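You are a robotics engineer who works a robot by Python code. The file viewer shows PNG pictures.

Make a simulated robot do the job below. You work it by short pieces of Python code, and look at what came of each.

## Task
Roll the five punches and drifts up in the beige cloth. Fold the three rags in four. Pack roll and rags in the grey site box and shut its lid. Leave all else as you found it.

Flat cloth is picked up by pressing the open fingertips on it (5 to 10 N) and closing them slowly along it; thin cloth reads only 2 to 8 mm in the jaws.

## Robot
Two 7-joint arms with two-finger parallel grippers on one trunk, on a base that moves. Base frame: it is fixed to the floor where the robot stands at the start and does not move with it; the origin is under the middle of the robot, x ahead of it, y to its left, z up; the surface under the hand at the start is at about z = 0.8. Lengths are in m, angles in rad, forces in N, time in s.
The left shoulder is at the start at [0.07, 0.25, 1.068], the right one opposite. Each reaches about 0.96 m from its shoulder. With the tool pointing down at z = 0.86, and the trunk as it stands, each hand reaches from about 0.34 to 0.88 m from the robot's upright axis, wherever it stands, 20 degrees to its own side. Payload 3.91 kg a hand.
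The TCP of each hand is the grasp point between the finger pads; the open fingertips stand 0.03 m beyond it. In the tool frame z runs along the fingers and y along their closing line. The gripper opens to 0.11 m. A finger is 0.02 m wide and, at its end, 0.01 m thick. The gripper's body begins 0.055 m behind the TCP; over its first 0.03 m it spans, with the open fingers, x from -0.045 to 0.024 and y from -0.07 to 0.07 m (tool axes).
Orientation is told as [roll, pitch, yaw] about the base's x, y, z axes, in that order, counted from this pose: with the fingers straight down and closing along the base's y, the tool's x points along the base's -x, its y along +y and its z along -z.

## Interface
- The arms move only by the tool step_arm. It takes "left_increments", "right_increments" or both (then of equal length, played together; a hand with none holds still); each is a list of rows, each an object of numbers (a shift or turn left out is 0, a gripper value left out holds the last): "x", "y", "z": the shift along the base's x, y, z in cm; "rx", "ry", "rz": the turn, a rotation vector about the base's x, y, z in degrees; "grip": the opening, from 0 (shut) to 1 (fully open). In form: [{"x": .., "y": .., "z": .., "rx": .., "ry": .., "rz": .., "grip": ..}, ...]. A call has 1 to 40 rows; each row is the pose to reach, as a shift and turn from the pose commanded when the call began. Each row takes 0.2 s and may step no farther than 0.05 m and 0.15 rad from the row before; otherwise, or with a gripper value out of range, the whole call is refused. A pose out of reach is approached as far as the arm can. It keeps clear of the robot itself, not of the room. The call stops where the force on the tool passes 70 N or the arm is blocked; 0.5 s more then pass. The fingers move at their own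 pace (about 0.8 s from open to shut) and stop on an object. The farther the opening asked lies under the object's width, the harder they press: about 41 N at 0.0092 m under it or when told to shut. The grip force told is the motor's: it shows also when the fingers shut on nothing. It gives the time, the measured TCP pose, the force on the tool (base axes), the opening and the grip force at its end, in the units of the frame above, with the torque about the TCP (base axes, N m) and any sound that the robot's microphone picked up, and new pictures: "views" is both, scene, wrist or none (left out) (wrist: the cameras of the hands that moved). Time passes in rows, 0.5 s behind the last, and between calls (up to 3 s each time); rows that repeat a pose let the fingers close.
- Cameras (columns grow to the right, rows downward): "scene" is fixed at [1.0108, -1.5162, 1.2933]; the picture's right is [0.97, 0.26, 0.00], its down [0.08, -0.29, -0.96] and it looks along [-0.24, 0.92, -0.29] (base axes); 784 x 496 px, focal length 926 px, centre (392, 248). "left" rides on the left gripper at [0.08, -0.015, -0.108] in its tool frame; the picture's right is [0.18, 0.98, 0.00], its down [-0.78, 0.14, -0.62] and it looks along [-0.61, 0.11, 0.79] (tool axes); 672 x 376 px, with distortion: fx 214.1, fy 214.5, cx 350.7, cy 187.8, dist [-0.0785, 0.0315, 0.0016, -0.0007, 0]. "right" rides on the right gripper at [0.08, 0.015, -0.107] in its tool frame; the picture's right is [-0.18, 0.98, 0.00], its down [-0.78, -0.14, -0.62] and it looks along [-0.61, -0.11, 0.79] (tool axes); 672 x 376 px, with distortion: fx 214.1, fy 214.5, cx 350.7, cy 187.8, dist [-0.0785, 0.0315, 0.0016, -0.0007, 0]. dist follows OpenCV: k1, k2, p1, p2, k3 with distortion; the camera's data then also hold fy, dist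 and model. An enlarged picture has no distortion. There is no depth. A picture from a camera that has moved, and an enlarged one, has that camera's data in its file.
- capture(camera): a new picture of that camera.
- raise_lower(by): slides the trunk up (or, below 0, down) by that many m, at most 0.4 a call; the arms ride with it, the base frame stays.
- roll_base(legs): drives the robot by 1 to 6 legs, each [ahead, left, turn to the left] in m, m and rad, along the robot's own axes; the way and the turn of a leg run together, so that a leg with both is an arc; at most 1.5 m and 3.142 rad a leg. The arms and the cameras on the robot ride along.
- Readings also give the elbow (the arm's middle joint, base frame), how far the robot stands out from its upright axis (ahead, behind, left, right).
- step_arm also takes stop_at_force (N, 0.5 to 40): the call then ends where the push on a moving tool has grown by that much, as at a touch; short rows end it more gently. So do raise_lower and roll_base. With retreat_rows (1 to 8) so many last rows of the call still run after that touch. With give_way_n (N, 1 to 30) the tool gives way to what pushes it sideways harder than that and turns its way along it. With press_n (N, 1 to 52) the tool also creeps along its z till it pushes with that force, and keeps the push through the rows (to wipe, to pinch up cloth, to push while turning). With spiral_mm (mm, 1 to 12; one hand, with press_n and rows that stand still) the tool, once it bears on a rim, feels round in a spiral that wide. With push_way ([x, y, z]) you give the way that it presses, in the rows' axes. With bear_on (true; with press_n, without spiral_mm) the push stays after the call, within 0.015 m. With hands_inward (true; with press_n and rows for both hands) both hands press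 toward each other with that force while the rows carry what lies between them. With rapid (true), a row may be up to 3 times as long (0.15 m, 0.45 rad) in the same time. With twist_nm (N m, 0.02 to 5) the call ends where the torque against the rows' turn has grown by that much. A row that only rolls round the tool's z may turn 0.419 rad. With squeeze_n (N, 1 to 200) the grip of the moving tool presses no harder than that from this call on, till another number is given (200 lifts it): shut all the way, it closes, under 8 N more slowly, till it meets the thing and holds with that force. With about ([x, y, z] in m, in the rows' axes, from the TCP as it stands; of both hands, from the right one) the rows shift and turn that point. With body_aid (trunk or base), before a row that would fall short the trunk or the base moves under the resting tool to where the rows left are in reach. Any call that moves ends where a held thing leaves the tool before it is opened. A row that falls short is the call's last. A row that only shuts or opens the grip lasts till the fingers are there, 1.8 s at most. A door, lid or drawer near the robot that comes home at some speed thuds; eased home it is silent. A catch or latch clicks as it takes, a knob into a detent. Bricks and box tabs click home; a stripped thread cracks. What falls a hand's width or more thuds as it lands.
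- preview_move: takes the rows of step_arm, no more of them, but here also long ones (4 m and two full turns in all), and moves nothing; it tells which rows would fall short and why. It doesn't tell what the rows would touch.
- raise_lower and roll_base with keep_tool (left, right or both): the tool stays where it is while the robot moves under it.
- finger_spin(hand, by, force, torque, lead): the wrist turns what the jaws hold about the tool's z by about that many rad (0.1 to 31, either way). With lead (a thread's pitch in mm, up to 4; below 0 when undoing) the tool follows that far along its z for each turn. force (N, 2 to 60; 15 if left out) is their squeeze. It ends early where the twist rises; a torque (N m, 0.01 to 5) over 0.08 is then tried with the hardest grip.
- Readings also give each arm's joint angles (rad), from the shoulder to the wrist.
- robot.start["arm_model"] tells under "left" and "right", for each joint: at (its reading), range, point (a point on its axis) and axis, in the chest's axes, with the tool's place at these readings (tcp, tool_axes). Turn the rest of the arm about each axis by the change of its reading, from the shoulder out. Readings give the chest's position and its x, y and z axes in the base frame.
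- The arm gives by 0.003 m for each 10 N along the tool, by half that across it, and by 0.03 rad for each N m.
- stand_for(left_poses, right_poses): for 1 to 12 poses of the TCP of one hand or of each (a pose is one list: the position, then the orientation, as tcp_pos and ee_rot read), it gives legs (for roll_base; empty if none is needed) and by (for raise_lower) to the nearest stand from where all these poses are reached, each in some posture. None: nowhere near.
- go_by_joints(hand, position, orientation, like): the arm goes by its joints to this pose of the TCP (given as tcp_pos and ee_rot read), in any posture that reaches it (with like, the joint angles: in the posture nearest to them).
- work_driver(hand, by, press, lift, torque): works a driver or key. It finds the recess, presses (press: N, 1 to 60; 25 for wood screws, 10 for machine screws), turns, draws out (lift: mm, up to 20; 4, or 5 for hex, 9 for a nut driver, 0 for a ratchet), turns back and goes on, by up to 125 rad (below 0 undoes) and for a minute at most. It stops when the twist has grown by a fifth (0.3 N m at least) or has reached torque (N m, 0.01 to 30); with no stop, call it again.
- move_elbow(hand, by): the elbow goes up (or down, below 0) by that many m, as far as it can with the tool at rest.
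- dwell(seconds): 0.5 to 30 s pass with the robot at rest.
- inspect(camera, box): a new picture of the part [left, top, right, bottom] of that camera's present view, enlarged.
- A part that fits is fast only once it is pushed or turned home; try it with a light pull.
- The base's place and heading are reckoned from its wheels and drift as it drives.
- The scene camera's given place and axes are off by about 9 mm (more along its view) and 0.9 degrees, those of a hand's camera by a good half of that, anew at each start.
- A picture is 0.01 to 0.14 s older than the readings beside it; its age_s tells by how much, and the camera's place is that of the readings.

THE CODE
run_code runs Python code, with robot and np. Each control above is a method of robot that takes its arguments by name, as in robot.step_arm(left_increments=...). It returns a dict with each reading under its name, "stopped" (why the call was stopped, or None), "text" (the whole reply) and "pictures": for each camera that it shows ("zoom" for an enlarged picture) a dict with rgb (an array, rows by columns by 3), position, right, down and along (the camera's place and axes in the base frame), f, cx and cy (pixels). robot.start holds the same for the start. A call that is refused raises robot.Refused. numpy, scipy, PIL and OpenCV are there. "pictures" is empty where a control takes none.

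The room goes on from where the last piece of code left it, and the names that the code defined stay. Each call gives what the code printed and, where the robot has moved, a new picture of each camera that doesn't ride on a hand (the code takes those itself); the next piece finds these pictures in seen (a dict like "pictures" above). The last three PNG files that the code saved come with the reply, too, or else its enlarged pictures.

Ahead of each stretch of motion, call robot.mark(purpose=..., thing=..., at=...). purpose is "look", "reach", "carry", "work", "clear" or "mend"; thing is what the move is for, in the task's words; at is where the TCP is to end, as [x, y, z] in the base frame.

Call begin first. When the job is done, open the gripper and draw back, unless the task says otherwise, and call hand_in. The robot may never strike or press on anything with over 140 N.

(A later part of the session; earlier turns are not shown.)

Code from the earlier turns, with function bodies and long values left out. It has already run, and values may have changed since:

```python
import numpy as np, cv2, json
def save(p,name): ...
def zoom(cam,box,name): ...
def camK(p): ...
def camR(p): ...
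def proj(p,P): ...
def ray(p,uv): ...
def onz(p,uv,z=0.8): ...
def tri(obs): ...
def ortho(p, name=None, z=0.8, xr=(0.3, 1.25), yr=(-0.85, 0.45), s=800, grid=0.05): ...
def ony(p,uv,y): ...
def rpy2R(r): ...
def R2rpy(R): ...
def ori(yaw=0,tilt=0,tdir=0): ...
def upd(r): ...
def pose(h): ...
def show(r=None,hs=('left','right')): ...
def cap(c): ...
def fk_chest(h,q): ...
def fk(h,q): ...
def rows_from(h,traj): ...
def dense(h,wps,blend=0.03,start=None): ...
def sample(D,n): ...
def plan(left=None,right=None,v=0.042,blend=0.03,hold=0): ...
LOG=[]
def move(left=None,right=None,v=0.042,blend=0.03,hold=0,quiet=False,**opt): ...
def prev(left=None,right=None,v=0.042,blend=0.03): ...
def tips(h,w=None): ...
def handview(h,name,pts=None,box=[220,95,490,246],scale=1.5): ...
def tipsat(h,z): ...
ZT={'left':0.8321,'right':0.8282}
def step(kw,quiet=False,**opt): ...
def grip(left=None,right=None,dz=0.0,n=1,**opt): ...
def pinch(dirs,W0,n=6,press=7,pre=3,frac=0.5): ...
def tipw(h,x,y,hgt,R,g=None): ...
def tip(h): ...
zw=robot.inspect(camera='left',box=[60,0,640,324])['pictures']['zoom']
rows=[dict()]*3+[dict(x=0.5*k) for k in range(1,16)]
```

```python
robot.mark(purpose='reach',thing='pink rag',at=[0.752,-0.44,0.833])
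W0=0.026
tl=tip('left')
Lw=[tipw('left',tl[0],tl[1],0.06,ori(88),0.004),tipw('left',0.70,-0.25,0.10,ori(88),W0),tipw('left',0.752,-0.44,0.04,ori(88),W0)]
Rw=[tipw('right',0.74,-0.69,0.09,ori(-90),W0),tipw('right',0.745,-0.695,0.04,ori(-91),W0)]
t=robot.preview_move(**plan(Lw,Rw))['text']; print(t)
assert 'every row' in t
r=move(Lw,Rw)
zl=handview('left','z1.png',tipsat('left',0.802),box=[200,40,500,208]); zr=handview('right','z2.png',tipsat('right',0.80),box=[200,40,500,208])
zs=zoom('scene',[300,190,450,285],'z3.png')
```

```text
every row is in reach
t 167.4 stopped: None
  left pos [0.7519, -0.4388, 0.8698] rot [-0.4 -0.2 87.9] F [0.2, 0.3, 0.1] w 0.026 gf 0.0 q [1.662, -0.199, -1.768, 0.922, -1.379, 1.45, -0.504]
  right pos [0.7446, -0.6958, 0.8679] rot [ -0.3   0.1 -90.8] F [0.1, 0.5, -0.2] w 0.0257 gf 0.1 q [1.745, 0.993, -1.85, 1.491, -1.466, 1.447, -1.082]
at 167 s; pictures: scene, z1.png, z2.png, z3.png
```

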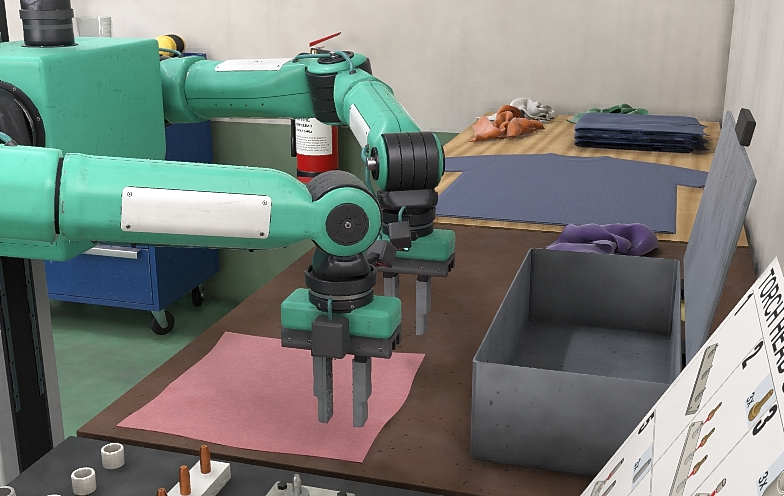

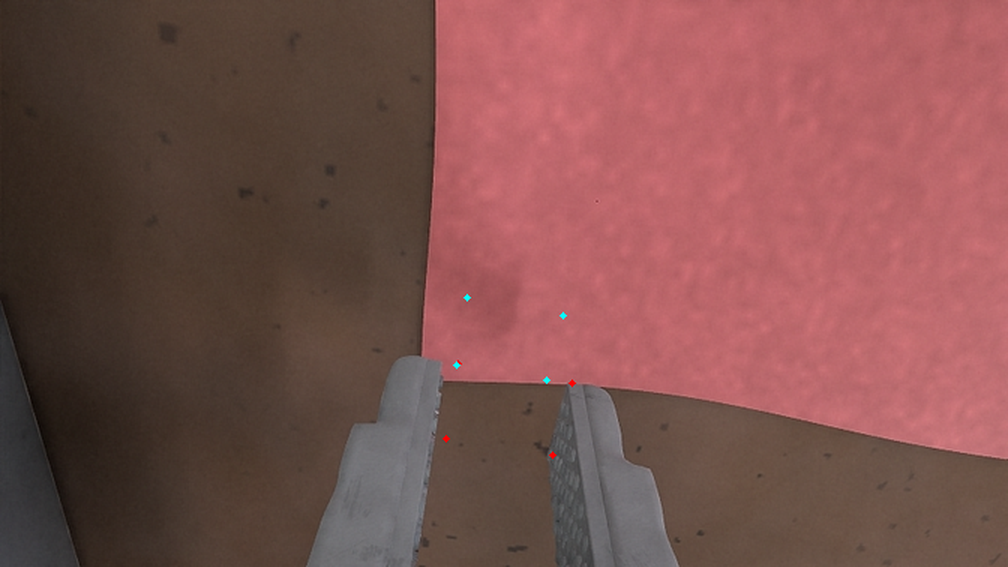

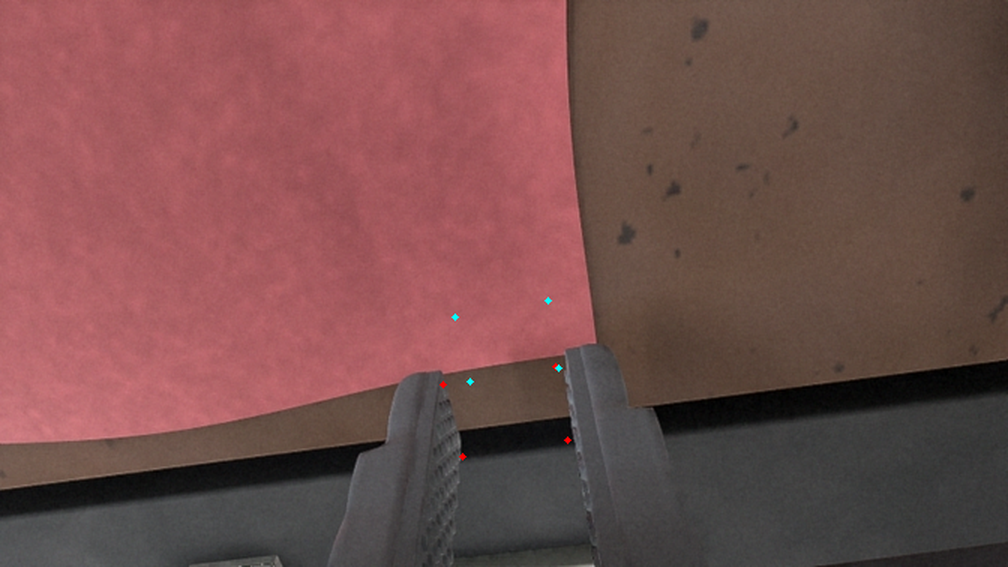

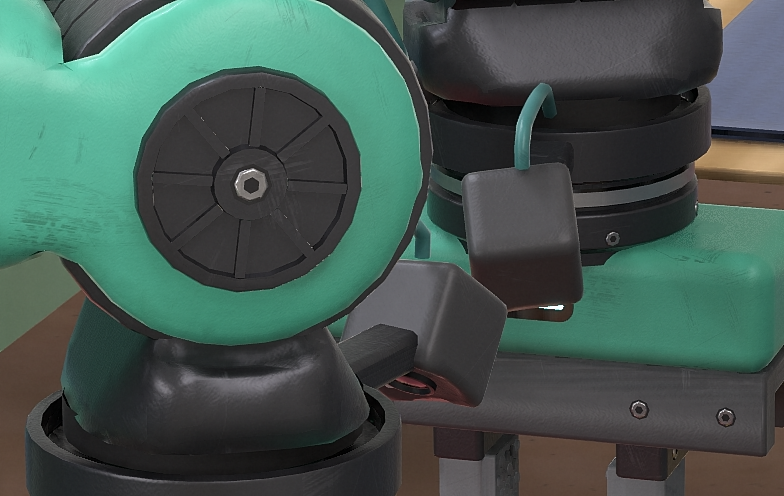

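```python
eL=onz(zl,np.array([(424,330),(500,381)])/1.5,0.803); eR=onz(zr,np.array([(592,320),(520,362)])/1.5,0.80); print(eL,eR)
pL=np.array([eL[0,0]-0.008-W0/2,eL[1,1]-0.012,ZT['left']+0.003]); pR=np.array([eR[0,0]-0.007-W0/2,eR[1,1]+0.011,ZT['right']+0.003]); print(pL,pR)
r=move([(pL,ori(88),W0)],[(pR,ori(-91),W0)],v=0.02,quiet=True)
def pinch(dirs,W0,n=5,press=7,pre=3,frac=0.5):
    kw={}
    for h,d in dirs.items():
        rows=[dict(grip=W0/0.11)]*pre
        for k in range(1,n+2):
            w=W0*max(0,1-k/n); s=np.array(d,float)*(W0-0.003)*max(k-1,0)/n*frac*100
            rows.append(dict(x=float(s[0]),y=float(s[1]),grip=float(w/0.11)))
        rows+= [rows[-1]]
        kw[h+'_increments']=rows
    return step(kw,press_n=press)
robot.mark(purpose='work',thing='pink rag',at=pL.tolist())
r=pinch({'left':(-1,0),'right':(-1,0)},W0)
zl=handview('left','z1.png',None,box=[230,70,470,205]); zr=handview('right','z2.png',None,box=[230,70,470,205]); zs=zoom('scene',[100,290,440,496],'z3.png')
```

```text
[[ 0.7751 -0.4388  0.803 ]
 [ 0.7525 -0.4264  0.803 ]] [[ 0.7684 -0.6937  0.8   ]
 [ 0.7469 -0.7023  0.8   ]]
[ 0.7541 -0.4384  0.8351] [ 0.7484 -0.6913  0.8312]
t 172.4 stopped: None
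  left pos [0.7433, -0.4388, 0.8336] rot [-0.2  0.  88.1] F [1.4, -0.3, 6.9] w 0.0 gf 19.7 q [1.614, -0.194, -1.794, 0.948, -1.405, 1.405, -0.48]
  right pos [0.7379, -0.6912, 0.8298] rot [  0.6   0.  -91.2] F [1.5, 0.0, 7.6] w 0.0 gf 32.0 q [1.703, 1.002, -1.885, 1.522, -1.497, 1.36, -1.047]
at 172 s; pictures: scene, z1.png, z2.png, z3.png
```

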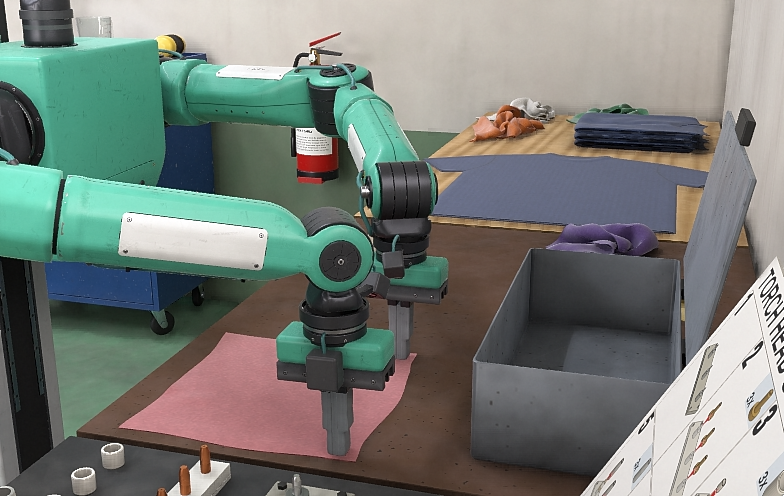

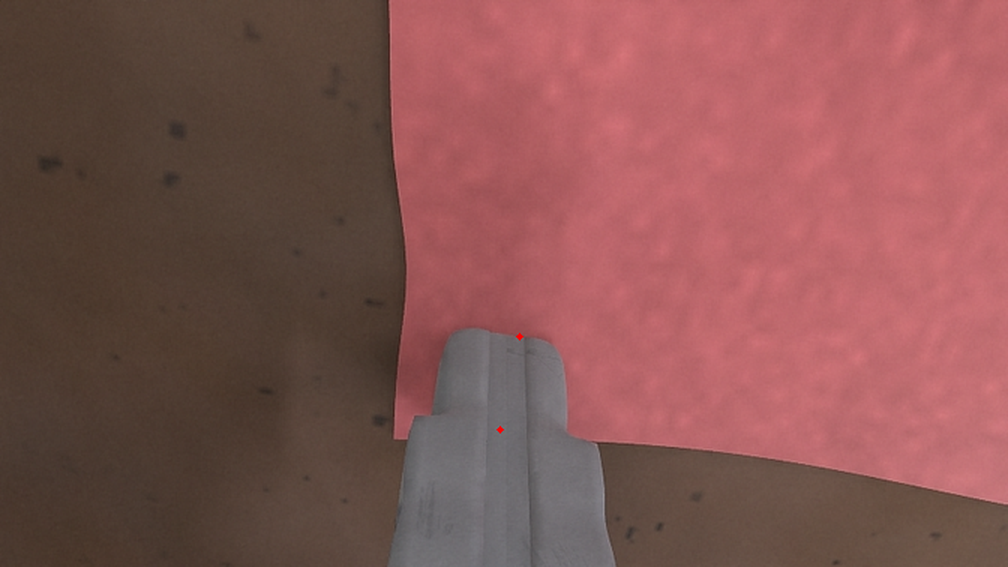

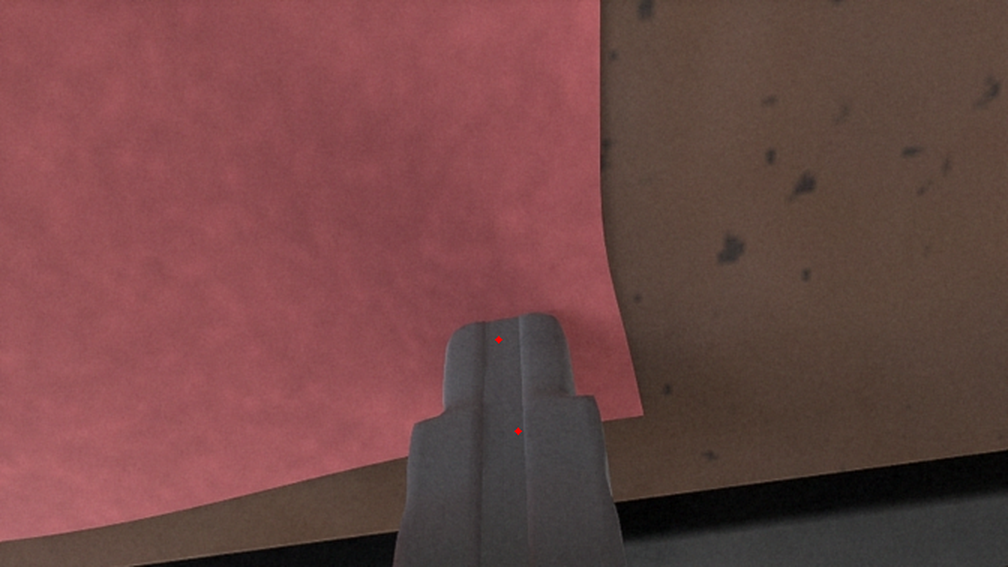

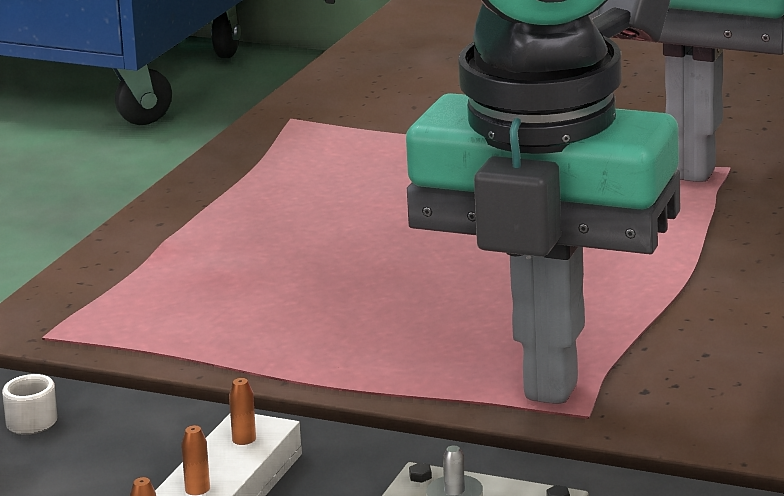

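```python
print(LOG[-1])
eL2=onz(zl,np.array([(398,400),(395,438)])/1.5,0.803); eR2=onz(zr,np.array([(632,370),(643,415)])/1.5,0.80); print(eL2,eR2)
robot.mark(purpose='mend',thing='pink rag',at=[0.738,-0.44,0.833])
W0=0.046
pL=np.array([eL2[0,0]-0.008-W0/2,eL2[1,1]-0.012,ZT['left']+0.003]); pR=np.array([eR2[0,0]-0.007-W0/2,eR2[1,1]+0.012,ZT['right']+0.003]); print(pL,pR)
pl,_=pose('left'); pr,_=pose('right')
kw={'left_increments':rows_from('left',[(pl+[0,0,0.005],ori(88),0.0),(pL+[0,0,0.004],ori(88),0.0),(pL+[0,0,0.003],ori(88),W0),(pL+[0,0,0.002],ori(88),W0),(pL,ori(88),W0)]),
    'right_increments':rows_from('right',[(pr+[0,0,0.005],ori(-91),0.0),(pR+[0,0,0.004],ori(-91),0.0),(pR+[0,0,0.003],ori(-91),W0),(pR+[0,0,0.002],ori(-91),W0),(pR,ori(-91),W0)])}
r=step(kw)
def pinch(dirs,W0,n=7,press=7,pre=3,frac=0.5):
    kw={}
    for h,d in dirs.items():
        rows=[dict(grip=W0/0.11)]*pre
        for k in range(1,n+1):
            w=W0*(1-k/n); s=np.array(d,float)*(W0-0.003)*(k-0.4*(k<n))/n*frac*100
            rows.append(dict(x=float(s[0]),y=float(s[1]),grip=float(w/0.11)))
        rows+= [rows[-1]]*2
        kw[h+'_increments']=rows
    return step(kw,press_n=press)
r=pinch({'left':(-1,0),'right':(-1,0)},W0)
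zl=handview('left','z1.png',None,box=[230,70,470,205]); zr=handview('right','z2.png',None,box=[230,70,470,205]); zs=zoom('scene',[100,290,440,496],'z3.png')
```

```text
t: 172.4
left_tcp_pos: [0.7433, -0.4388, 0.8336]
left_ee_rot: [-0.003, 0.0, 1.537]
left_force: [1.4, -0.3, 6.9]
left_moment: [-0.05, 0.01, 0.0]
left_grip_width: 0.0
left_gripper_force: 19.7
left_joint angles: [1.614, -0.194, -1.794, 0.948, -1.405, 1.405, -0.48]
left_elbow: [0.5631, -0.1159, 1.082]
right_tcp_pos: [0.7379, -0.6912, 0.8298]
right_ee_rot: [0.011, 0.0, -1.592]
right_force: [1.5, 0.0, 7.6]
right_moment: [-0.06, -0.03, -0.01]
right_grip_width: 0.0
right_gripper_force: 32.0
right_joint angles: [1.703, 1.002, -1.885, 1.522, -1.497, 1.36, -1.047]
right_elbow: [0.404, -0.8461, 1.0939]
left joints allow a turn about the tool's z of: [2.443, -3.491]
right joints allow a turn about the tool's z of: [4.014, -1.92]
trunk travel left (down, up): [-0.505, 0.435]
robot x, y, heading: [0.1052, -0.2731, -0.001]
stands out: [0.69, 0.29, 0.32, 0.66]
chest position: [0.1082, -0.2707, 1.0698]
chest axes: [[1.0, -0.002, -0.0033], [0.002, 1.0, 0.0016], [0.0033, -0.0016, 1.0]]
[[ 0.7634 -0.4322  0.803 ]
 [ 0.7634 -0.4235  0.803 ]] [[ 0.761  -0.6924  0.8   ]
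 [ 0.762  -0.7026  0.8   ]]
[ 0.7324 -0.4355  0.8351] [ 0.731  -0.6906  0.8312]
t 173.8 stopped: None
  left pos [0.7315, -0.4351, 0.8338] rot [-0.2  0.1 88.1] F [0.2, 1.1, 4.1] w 0.0459 gf 0.0 q [1.621, -0.164, -1.794, 1.021, -1.41, 1.395, -0.436]
  right pos [0.7304, -0.6909, 0.83] rot [ -0.2   0.  -91.2] F [0.4, -0.1, 3.6] w 0.0459 gf 0.1 q [1.703, 1.012, -1.883, 1.541, -1.496, 1.374, -1.04]
t 176.4 stopped: None
  left pos [0.7109, -0.4356, 0.8338] rot [-0.3  0.5 88. ] F [1.7, 0.1, 6.1] w 0.0022 gf 36.8 q [1.632, -0.138, -1.794, 1.117, -1.417, 1.377, -0.368]
  right pos [0.7095, -0.6902, 0.83] rot [ -0.1  -0.2 -91.2] F [2.3, -0.2, 8.8] w 0.0025 gf 40.9 q [1.709, 1.058, -1.883, 1.62, -1.517, 1.377, -1.007]
at 176 s; pictures: scene, z1.png, z2.png, z3.png
```

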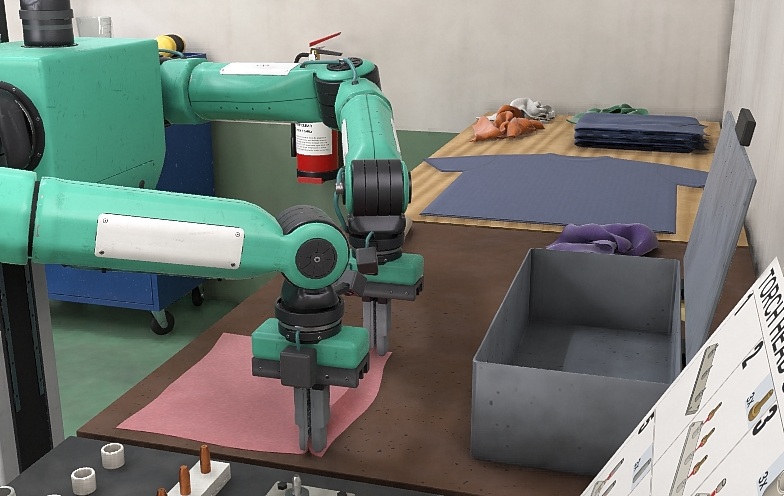

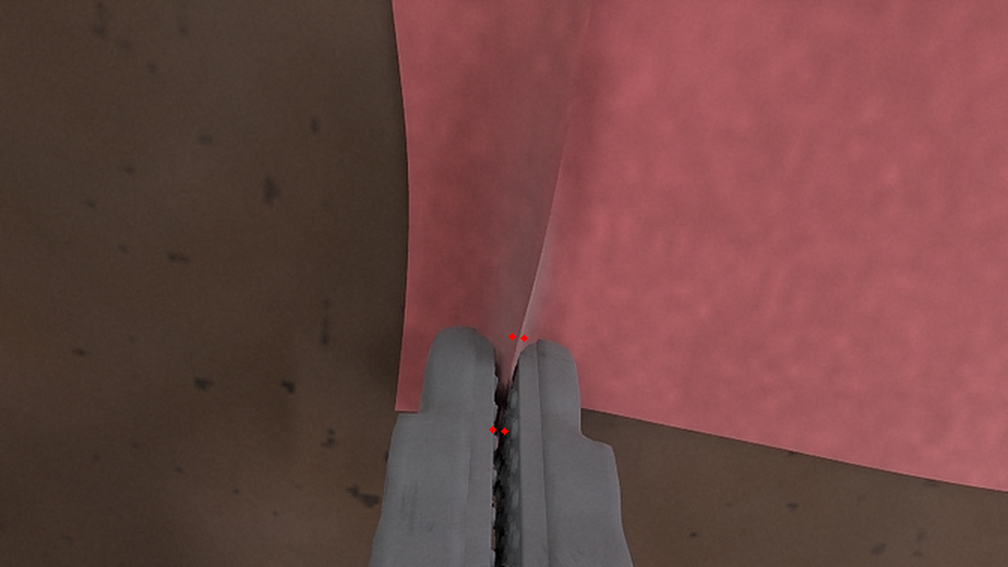

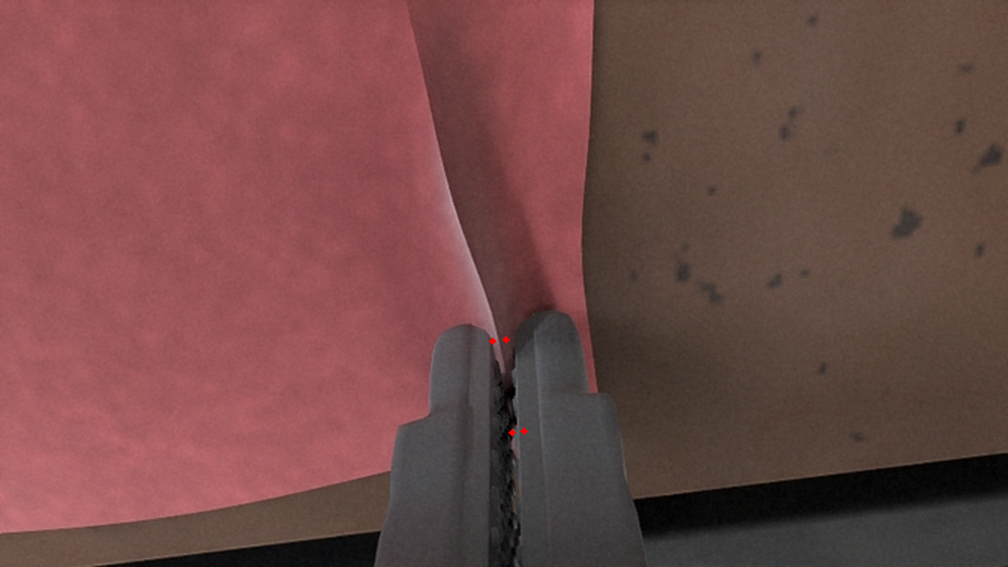

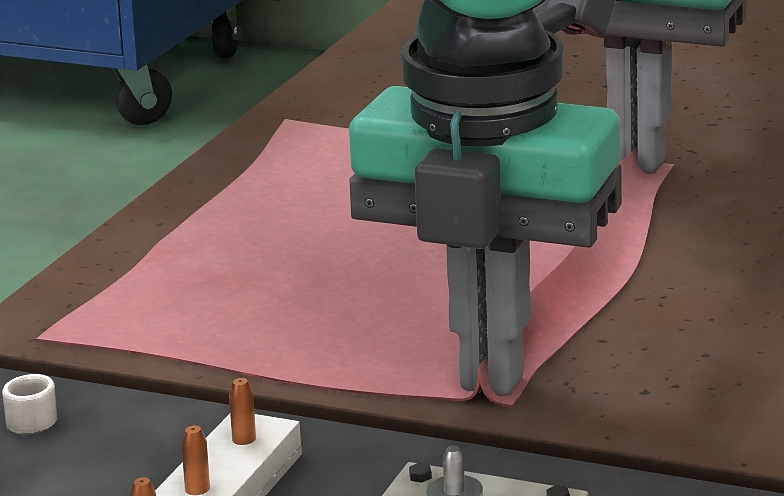

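```python
tl,tr=tip('left'),tip('right'); tl[2]=tr[2]=0
arc=[(0.10,0.035,2),(0.30,0.068,8),(0.52,0.078,14),(0.75,0.062,20),(0.92,0.035,25),(1.0,0.014,26)]
eL=np.array([0.537,-0.426]); eR=np.array([0.526,-0.680])
Lw=[tipw('left',*(tl[:2]+(eL-tl[:2])*a),hh,ori(88,t,0)) for a,hh,t in arc]
Rw=[tipw('right',*(tr[:2]+(eR-tr[:2])*a),hh,ori(-91,t,0)) for a,hh,t in arc]
t=robot.preview_move(**plan(Lw,Rw,0.02,0.015))['text']; print(t)
assert 'every row' in t
robot.mark(purpose='work',thing='pink rag, first fold',at=Lw[-1][0].tolist())
r=move(Lw,Rw,v=0.02,blend=0.015)
zl=handview('left','z1.png',None,box=[120,0,580,258]); zr=handview('right','z2.png',None,box=[120,0,580,258]); zs=zoom('scene',[90,310,370,486],'z3.png')
```

```text
every row is in reach
t 179.8 stopped: None
  left pos [0.5228, -0.426, 0.8403] rot [-25.4  -1.4  88.4] F [0.3, -0.3, -0.1] w 0.0022 gf 36.6 q [1.855, -0.182, -1.916, 1.878, -1.82, 1.33, 0.513]
  right pos [0.5115, -0.6804, 0.8353] rot [ 25.7   0.5 -90.6] F [0.0, 0.2, -0.4] w 0.0025 gf 41.1 q [1.663, 1.681, -1.881, 2.436, -2.087, 1.126, -0.691]
at 180 s; pictures: scene, z1.png, z2.png, z3.png
```

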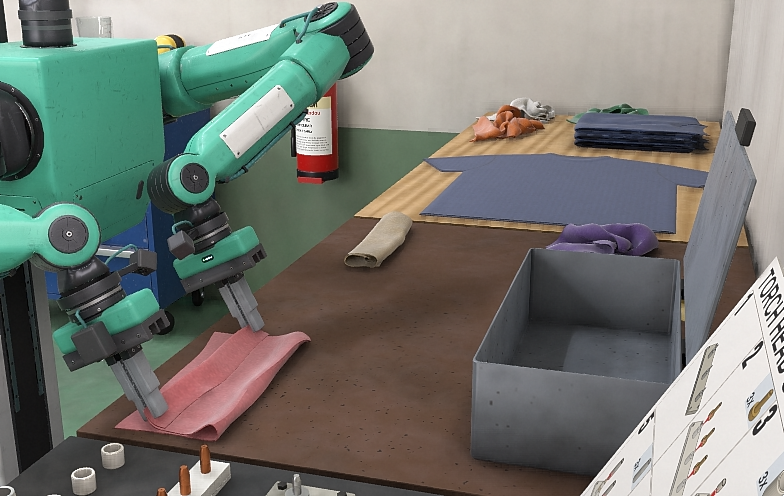

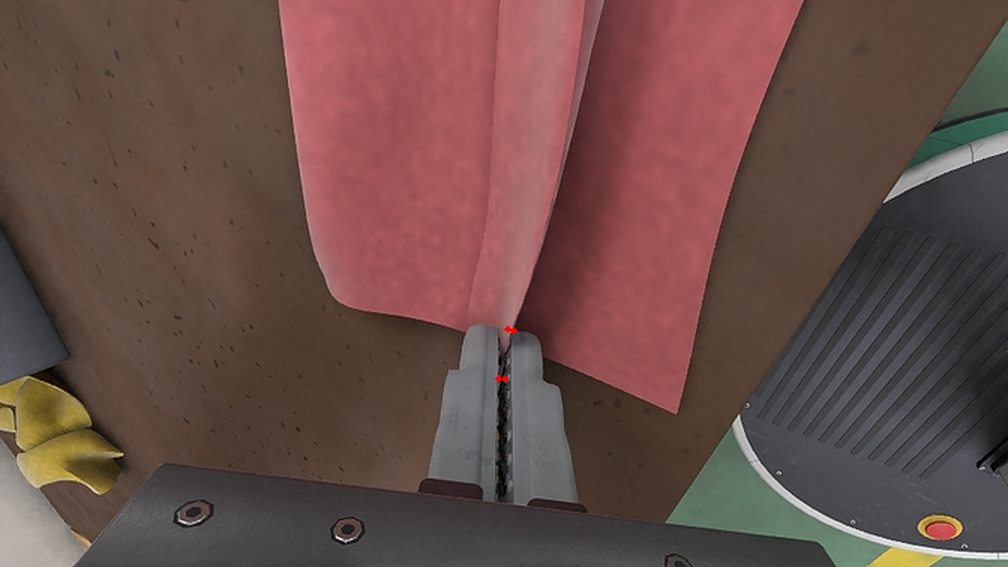

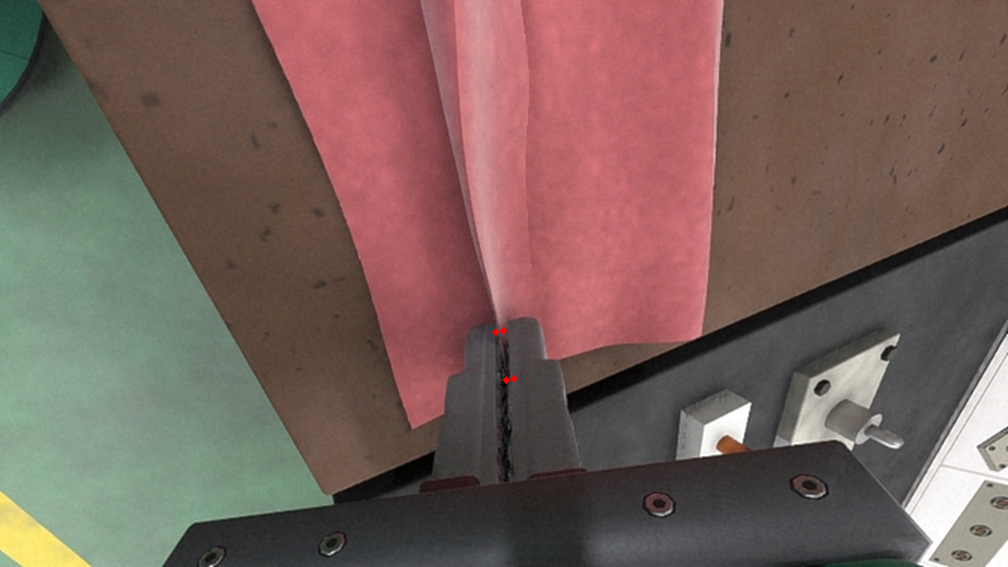

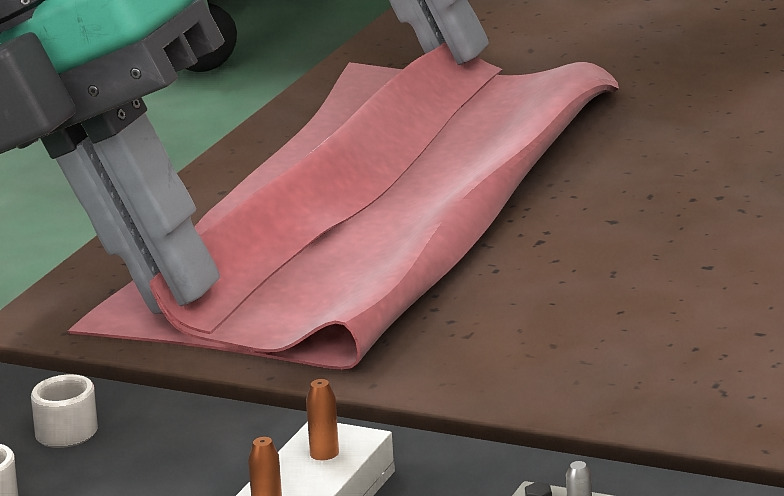

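```python
tl,tr=tip('left'),tip('right')
robot.mark(purpose='clear',thing='pink rag, first fold',at=[0.53,-0.426,0.85])
Lw=[tipw('left',tl[0]+0.002,tl[1],0.022,ori(88,22,0),0.03),tipw('left',tl[0]+0.002,tl[1],0.03,ori(88,8,0),0.085)]
Rw=[tipw('right',tr[0]+0.002,tr[1],0.022,ori(-91,22,0),0.03),tipw('right',tr[0]+0.002,tr[1],0.03,ori(-91,8,0),0.085)]
r=move(Lw,Rw,v=0.02,blend=0.005,hold=1)
zl=handview('left','z1.png',None,box=[120,0,580,258]); zr=handview('right','z2.png',None,box=[120,0,580,258]); zs=zoom('scene',[90,310,370,486],'z3.png')
```

```text
t 181.8 stopped: None
  left pos [0.5334, -0.4255, 0.8615] rot [-8.2 -0.2 87.8] F [0.3, 0.0, 0.3] w 0.0853 gf 0.1 q [1.789, -0.08, -1.805, 1.765, -1.546, 1.319, 0.225]
  right pos [0.5229, -0.6807, 0.8581] rot [  8.1   0.3 -91.2] F [-0.2, 0.4, -0.5] w 0.0849 gf 0.0 q [1.71, 1.525, -1.78, 2.285, -1.712, 1.41, -0.78]
at 182 s; pictures: scene, z1.png, z2.png, z3.png
```

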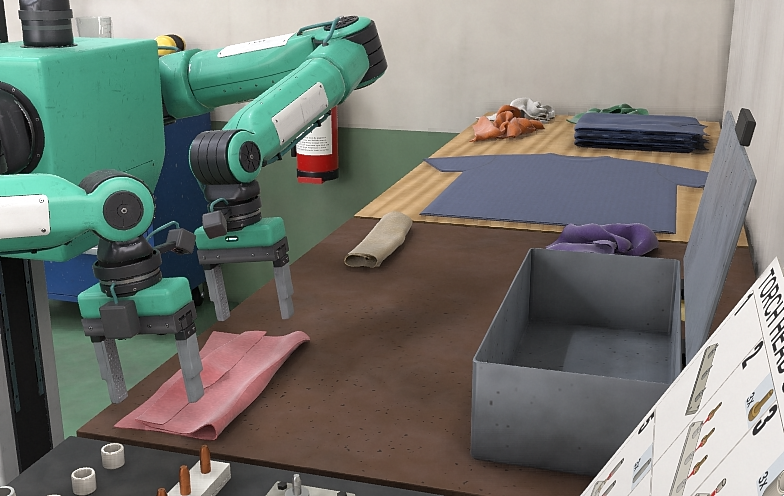

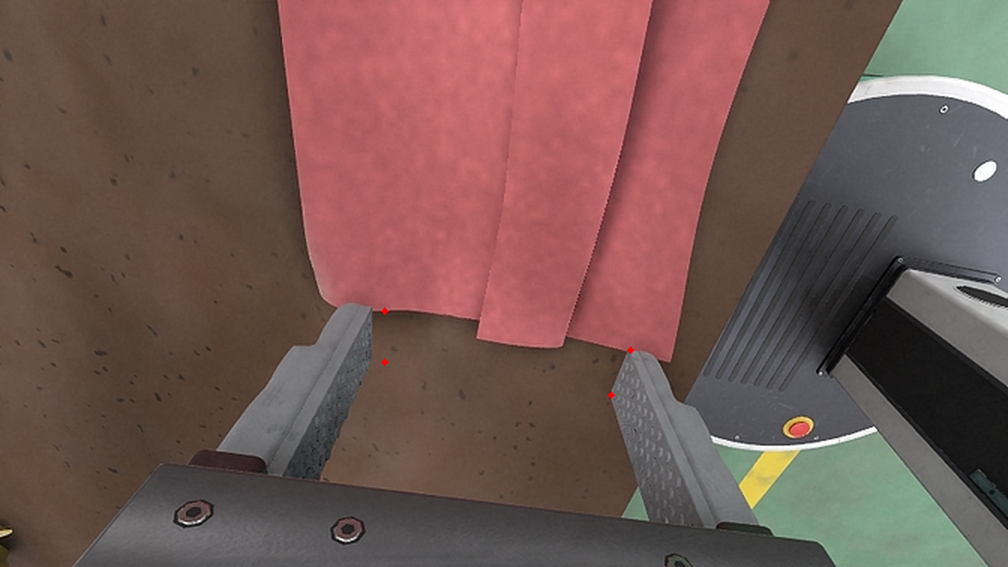

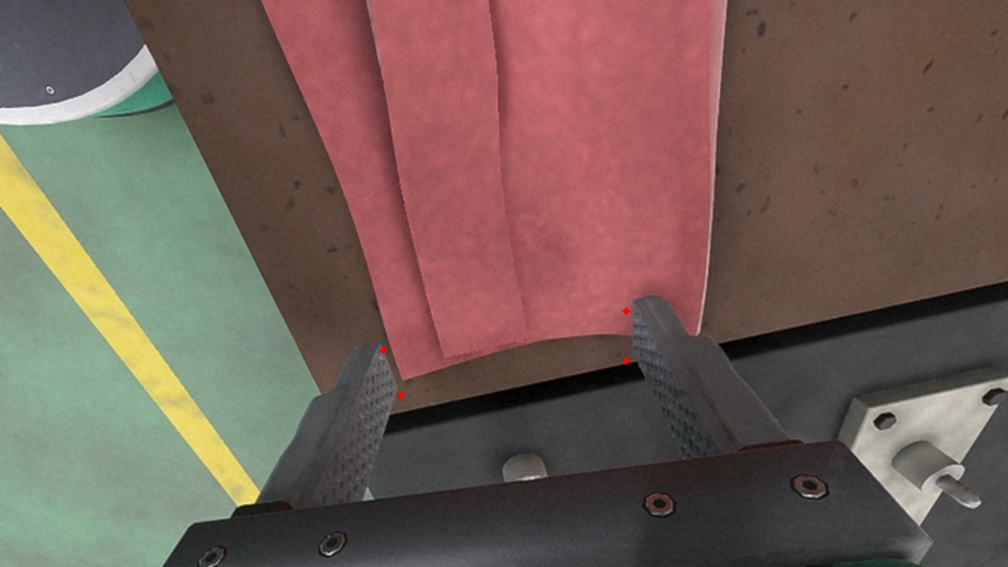

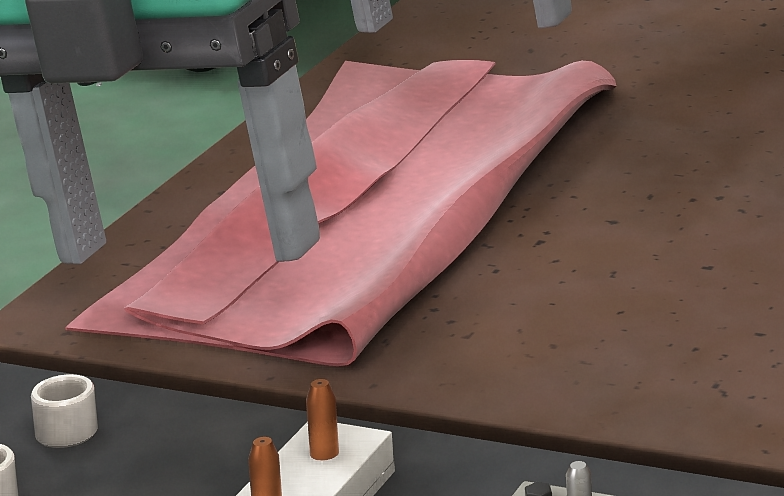

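```python
for nm,z,pts in (('L edge',zl,[(477,339),(490,260),(505,180),(514,90),(522,0)]),('L crest',zl,[(563,345),(590,260),(615,170),(651,0)]),('L bottom',zl,[(670,361),(690,260),(768,0)]),('L fold',zl,[(322,295),(296,160),(278,0)]),
                 ('R edge',zr,[(527,341),(515,280),(501,200),(497,100),(490,0)]),('R crest',zr,[(443,357),(424,280),(403,190),(369,0)]),('R bottom',zr,[(401,380),(370,280),(262,0)]),('R fold',zr,[(703,330),(718,160),(726,0)])):
    print(nm,onz(z,np.array(pts)/1.5,0.809 if nm[0]=='L' else 0.805)[:,:2].round(3).tolist())
za=zoom('scene',[110,385,230,455],'z1.png'); zb=zoom('scene',[200,315,320,385],'z2.png')
```

```text
L edge [[0.552, -0.417], [0.55, -0.45], [0.548, -0.477], [0.549, -0.501], [0.55, -0.521]]
L crest [[0.517, -0.422], [0.515, -0.457], [0.514, -0.485], [0.516, -0.525]]
L bottom [[0.474, -0.424], [0.482, -0.463], [0.488, -0.528]]
L fold [[0.616, -0.423], [0.62, -0.471], [0.619, -0.512]]
R edge [[0.538, -0.69], [0.538, -0.664], [0.538, -0.635], [0.543, -0.608], [0.546, -0.586]]
R crest [[0.503, -0.688], [0.505, -0.655], [0.508, -0.625], [0.514, -0.58]]
R bottom [[0.483, -0.693], [0.486, -0.65], [0.488, -0.575]]
R fold [[0.613, -0.706], [0.614, -0.64], [0.613, -0.598]]
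at 182 s; pictures: z1.png, z2.png
```

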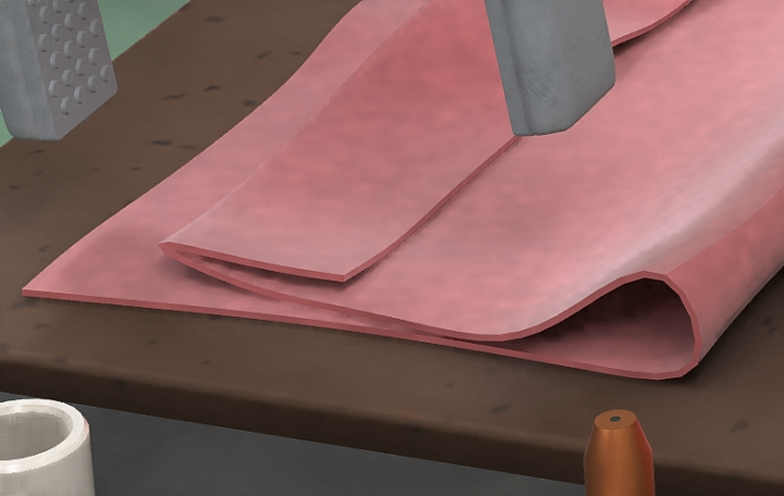

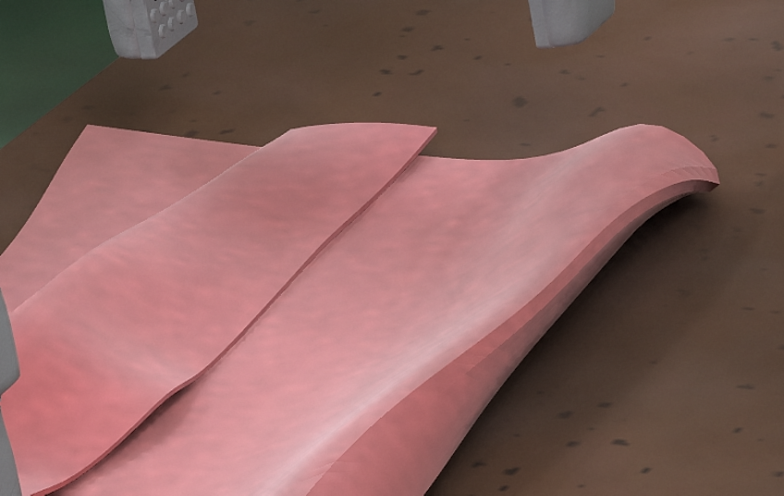

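```python
Wp=0.085
def padw(h,x,y,hh,R,w,d):
    """waypoint from the inner tip edge of the finger lying toward horizontal direction d"""
    yv=R[:,1]*np.sign(R[:2,1]@np.array(d,float))
    t=np.array([x,y,ZT[h]-0.03+hh])-yv*(w/2+0.0015); return (t-R[:,2]*0.03,R,w)
sw=[(0.008,0.02),(0.008,0.0048),(-0.005,0.0048),(-0.014,0.014),(-0.028,0.02),(-0.046,0.018),(-0.060,0.010),(-0.072,0.007)]
RLs=ori(88,-3); RRs=ori(-91,-3)
Lw=[padw('left',0.551+dx,-0.428,hh,RLs,Wp,(1,0)) for dx,hh in sw]; Rw=[padw('right',0.538+dx,-0.681,hh,RRs,Wp,(1,0)) for dx,hh in sw]
print(robot.preview_move(**plan(Lw,Rw,0.008,0.003))['text'])
robot.mark(purpose='mend',thing='pink rag, hem',at=Lw[-1][0].tolist())
r=move(Lw[:2],Rw[:2],v=0.015,blend=0.003,quiet=True)
r=move(Lw[2:5],Rw[2:5],v=0.007,blend=0.002)
zl=handview('left','z1.png',None,box=[120,0,580,258]); zr=handview('right','z2.png',None,box=[120,0,580,258]); zs=zoom('scene',[70,310,350,486],'z3.png')
```

```text
every row is in reach
t 185.6 stopped: None
  left pos [0.481, -0.4263, 0.8541] rot [ 3.3  0.3 88. ] F [0.3, 0.3, 0.3] w 0.0853 gf 0.0 q [1.716, -0.079, -1.761, 1.792, -1.417, 1.325, 0.23]
  right pos [0.4684, -0.6799, 0.8506] rot [ -3.   -0.1 -90.8] F [0.0, 0.3, -0.6] w 0.0849 gf 0.0 q [1.682, 1.564, -1.784, 2.33, -1.609, 1.534, -0.792]
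at 186 s; pictures: scene, z1.png, z2.png, z3.png
```

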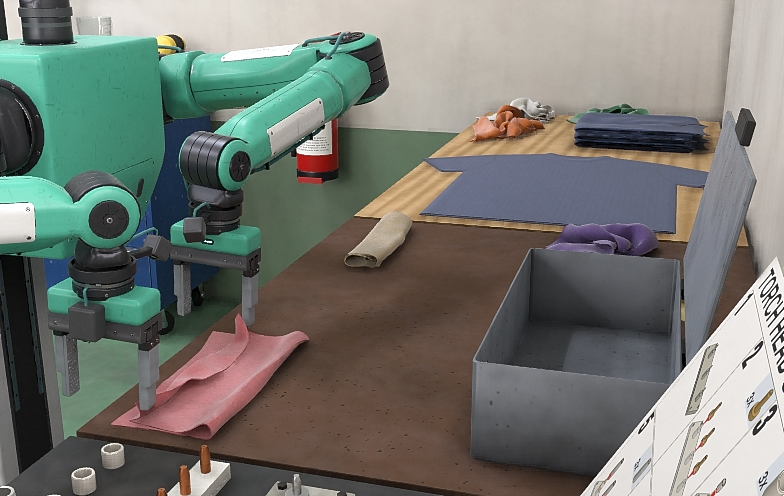

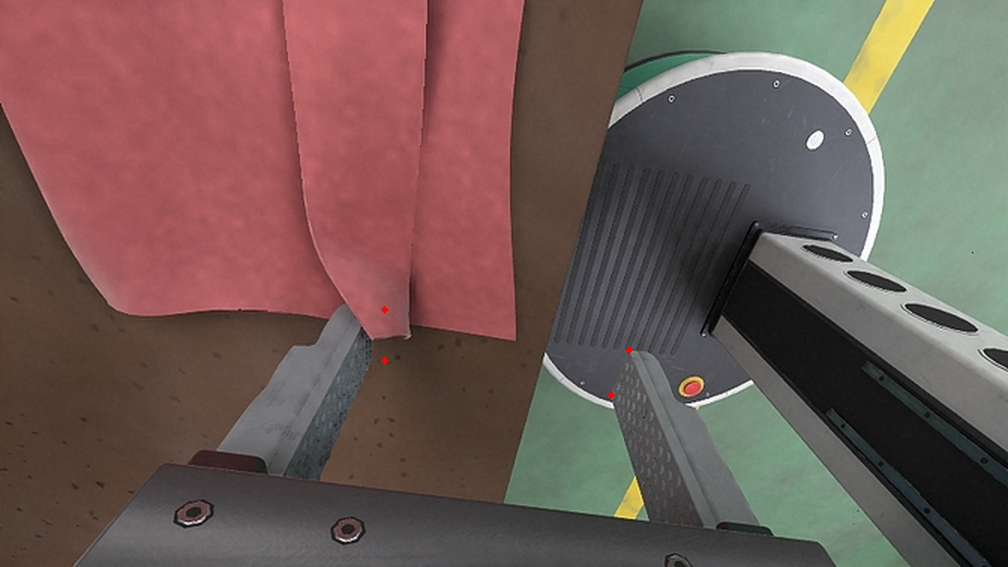

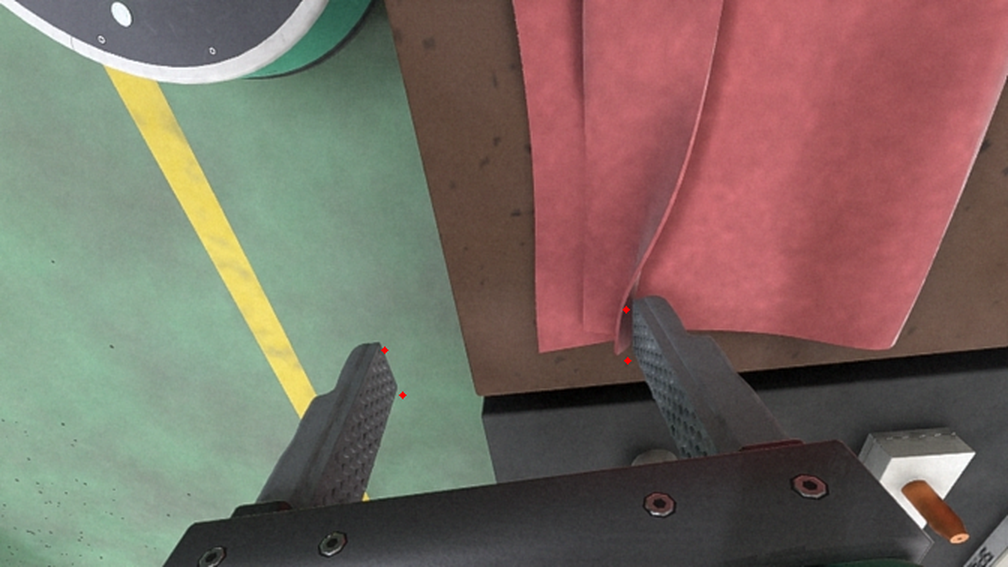

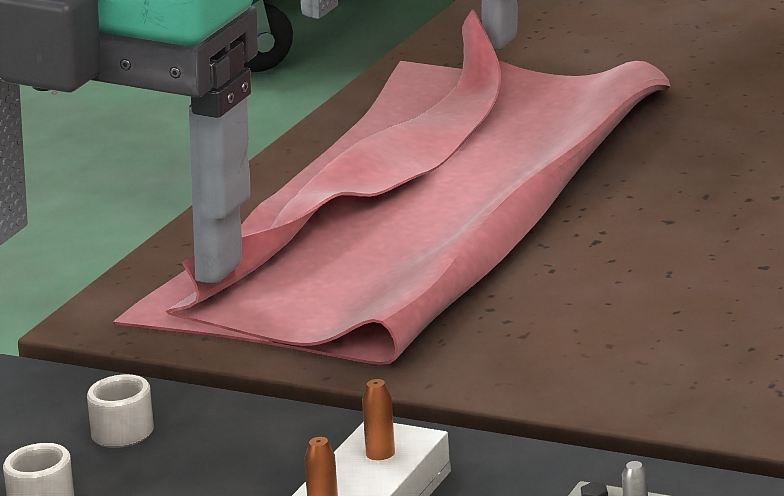

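```python
za=zoom('scene',[115,380,205,440],'z1.png'); zb=zoom('right',[360,110,470,190],'z2.png'); zc_=zoom('scene',[205,300,285,352],'z3.png')
```

```text
at 186 s; pictures: z1.png, z2.png, z3.png
```

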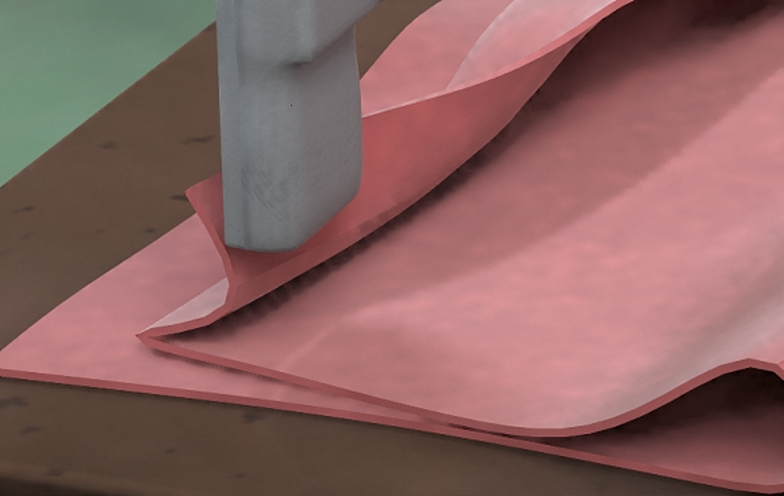

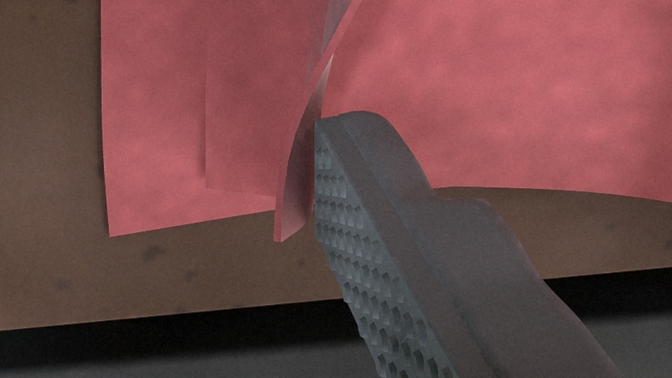

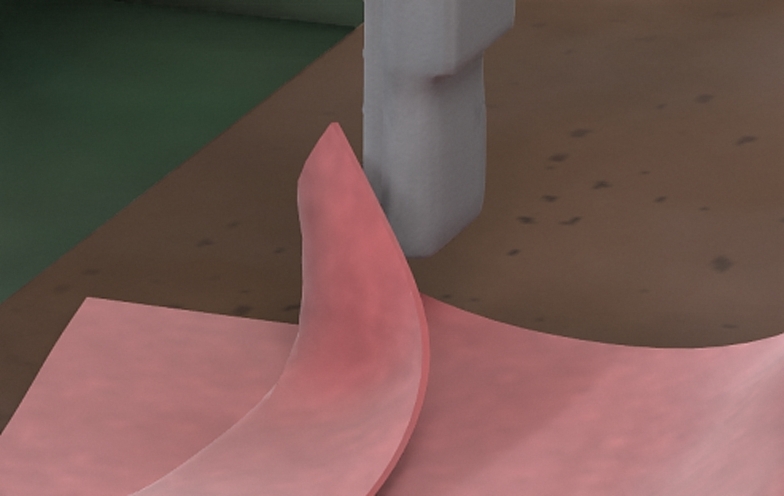

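```python
def closeto(h,x,y,hh,R,w0,d,n=5,hh0=None):
    tr_=[]
    for k in range(1,n+1):
        w=w0*(1-k/n); ws=w0*(1-(k-0.3*(k<n))/n); hk=hh if hh0 is None else hh0+(hh-hh0)*k/n
        p,R_,_=padw(h,x,y,hk,R,ws,d); tr_.append((p,R_,w))
    return tr_+[tr_[-1]]*2
trL=closeto('left',0.524,-0.4275,0.019,RLs,Wp,(1,0),n=7,hh0=0.02); trR=closeto('right',0.510,-0.681,0.017,RRs,Wp,(1,0),n=7,hh0=0.02)
r=step({'left_increments':rows_from('left',trL),'right_increments':rows_from('right',trR)})
tl,tr=tip('left'),tip('right'); print(tl,tr)
Lw=[tipw('left',tl[0]+0.005,tl[1]+0.001,0.07,ori(88,0)),tipw('left',0.55,tl[1]+0.003,0.115,ori(88,5))]
Rw=[tipw('right',tr[0]+0.008,tr[1]-0.001,0.07,ori(-91,0)),tipw('right',0.545,tr[1]-0.003,0.118,ori(-91,5))]
if r['left_grip_width']>0.0005 and r['right_grip_width']>0.0005:
    r=move(Lw,Rw,v=0.02,blend=0.015)
zs=zoom('scene',[90,220,390,470],'z3.png')
```

```text
t 187.6 stopped: None
  left pos [0.524, -0.4269, 0.8515] rot [ 3.2 -0.2 87.9] F [0.1, 0.2, 0.5] w 0.0015 gf 41.3 q [1.702, -0.066, -1.768, 1.689, -1.408, 1.347, 0.113]
  right pos [0.5096, -0.6814, 0.8454] rot [ -3.1  -0.1 -91.3] F [-0.4, 0.4, 0.5] w 0.0015 gf 41.6 q [1.658, 1.468, -1.773, 2.217, -1.6, 1.513, -0.801]
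[ 0.5223 -0.4268  0.0194] [ 0.508  -0.6814  0.0172]
t 189.4 stopped: None
  left pos [0.5476, -0.4248, 0.9469] rot [-5.1 -0.2 87.9] F [0.3, 0.0, 0.2] w 0.0015 gf 41.1 q [1.859, -0.04, -1.669, 1.698, -1.388, 1.44, 0.112]
  right pos [0.5431, -0.6839, 0.946] rot [  4.9   0.  -90.9] F [0.1, 0.6, -0.6] w 0.0015 gf 41.3 q [1.777, 1.452, -1.595, 2.187, -1.51, 1.639, -0.82]
at 190 s; pictures: scene, z3.png
```

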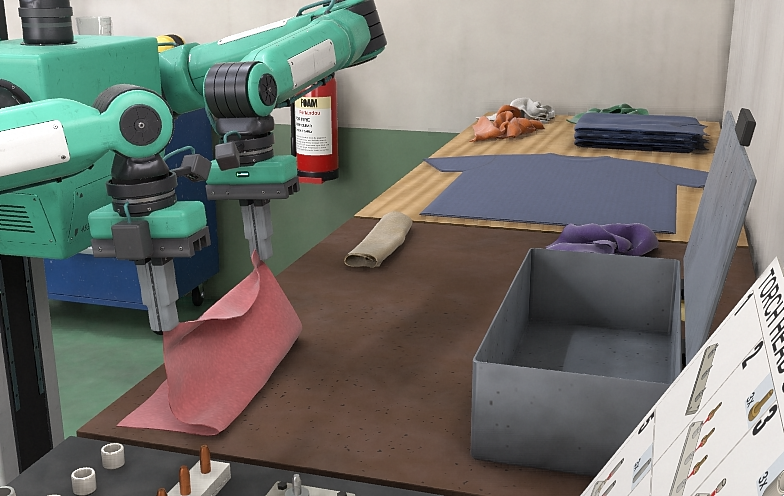

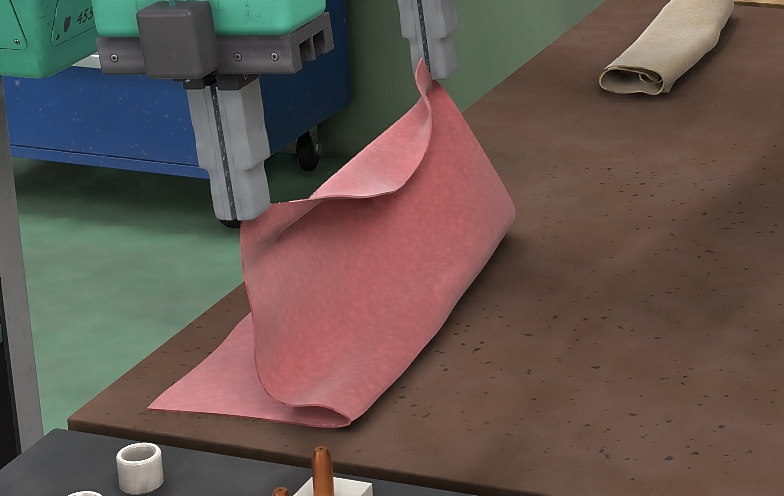

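```python
rows=lambda s:[dict(y=s*0.15*k,z=0.1*k) for k in range(1,9)]
r=step({'left_increments':rows(1),'right_increments':rows(-1)},stop_at_force=1.5)
zs=zoom('scene',[90,220,390,470],'z3.png'); zl=handview('left','z1.png',None,box=[200,0,500,208]); zr=handview('right','z2.png',None,box=[200,0,500,208])
```

```text
t 191.7 stopped: stopped in row 7 (right hand): the force on the tool changed by as much as was asked; the commanded pose now lies on the row's line, as far along as the tool got
  left pos [0.5476, -0.4174, 0.9513] rot [-5.  -0.2 87.9] F [0.3, -0.7, 0.2] w 0.0015 gf 40.4 q [1.864, -0.021, -1.663, 1.716, -1.384, 1.445, 0.11]
  right pos [0.5428, -0.6908, 0.9504] rot [  5.    0.1 -90.9] F [0.1, 1.1, -0.5] w 0.0015 gf 40.7 q [1.778, 1.463, -1.583, 2.176, -1.503, 1.649, -0.841]
at 192 s; pictures: scene, z3.png, z1.png, z2.png
```

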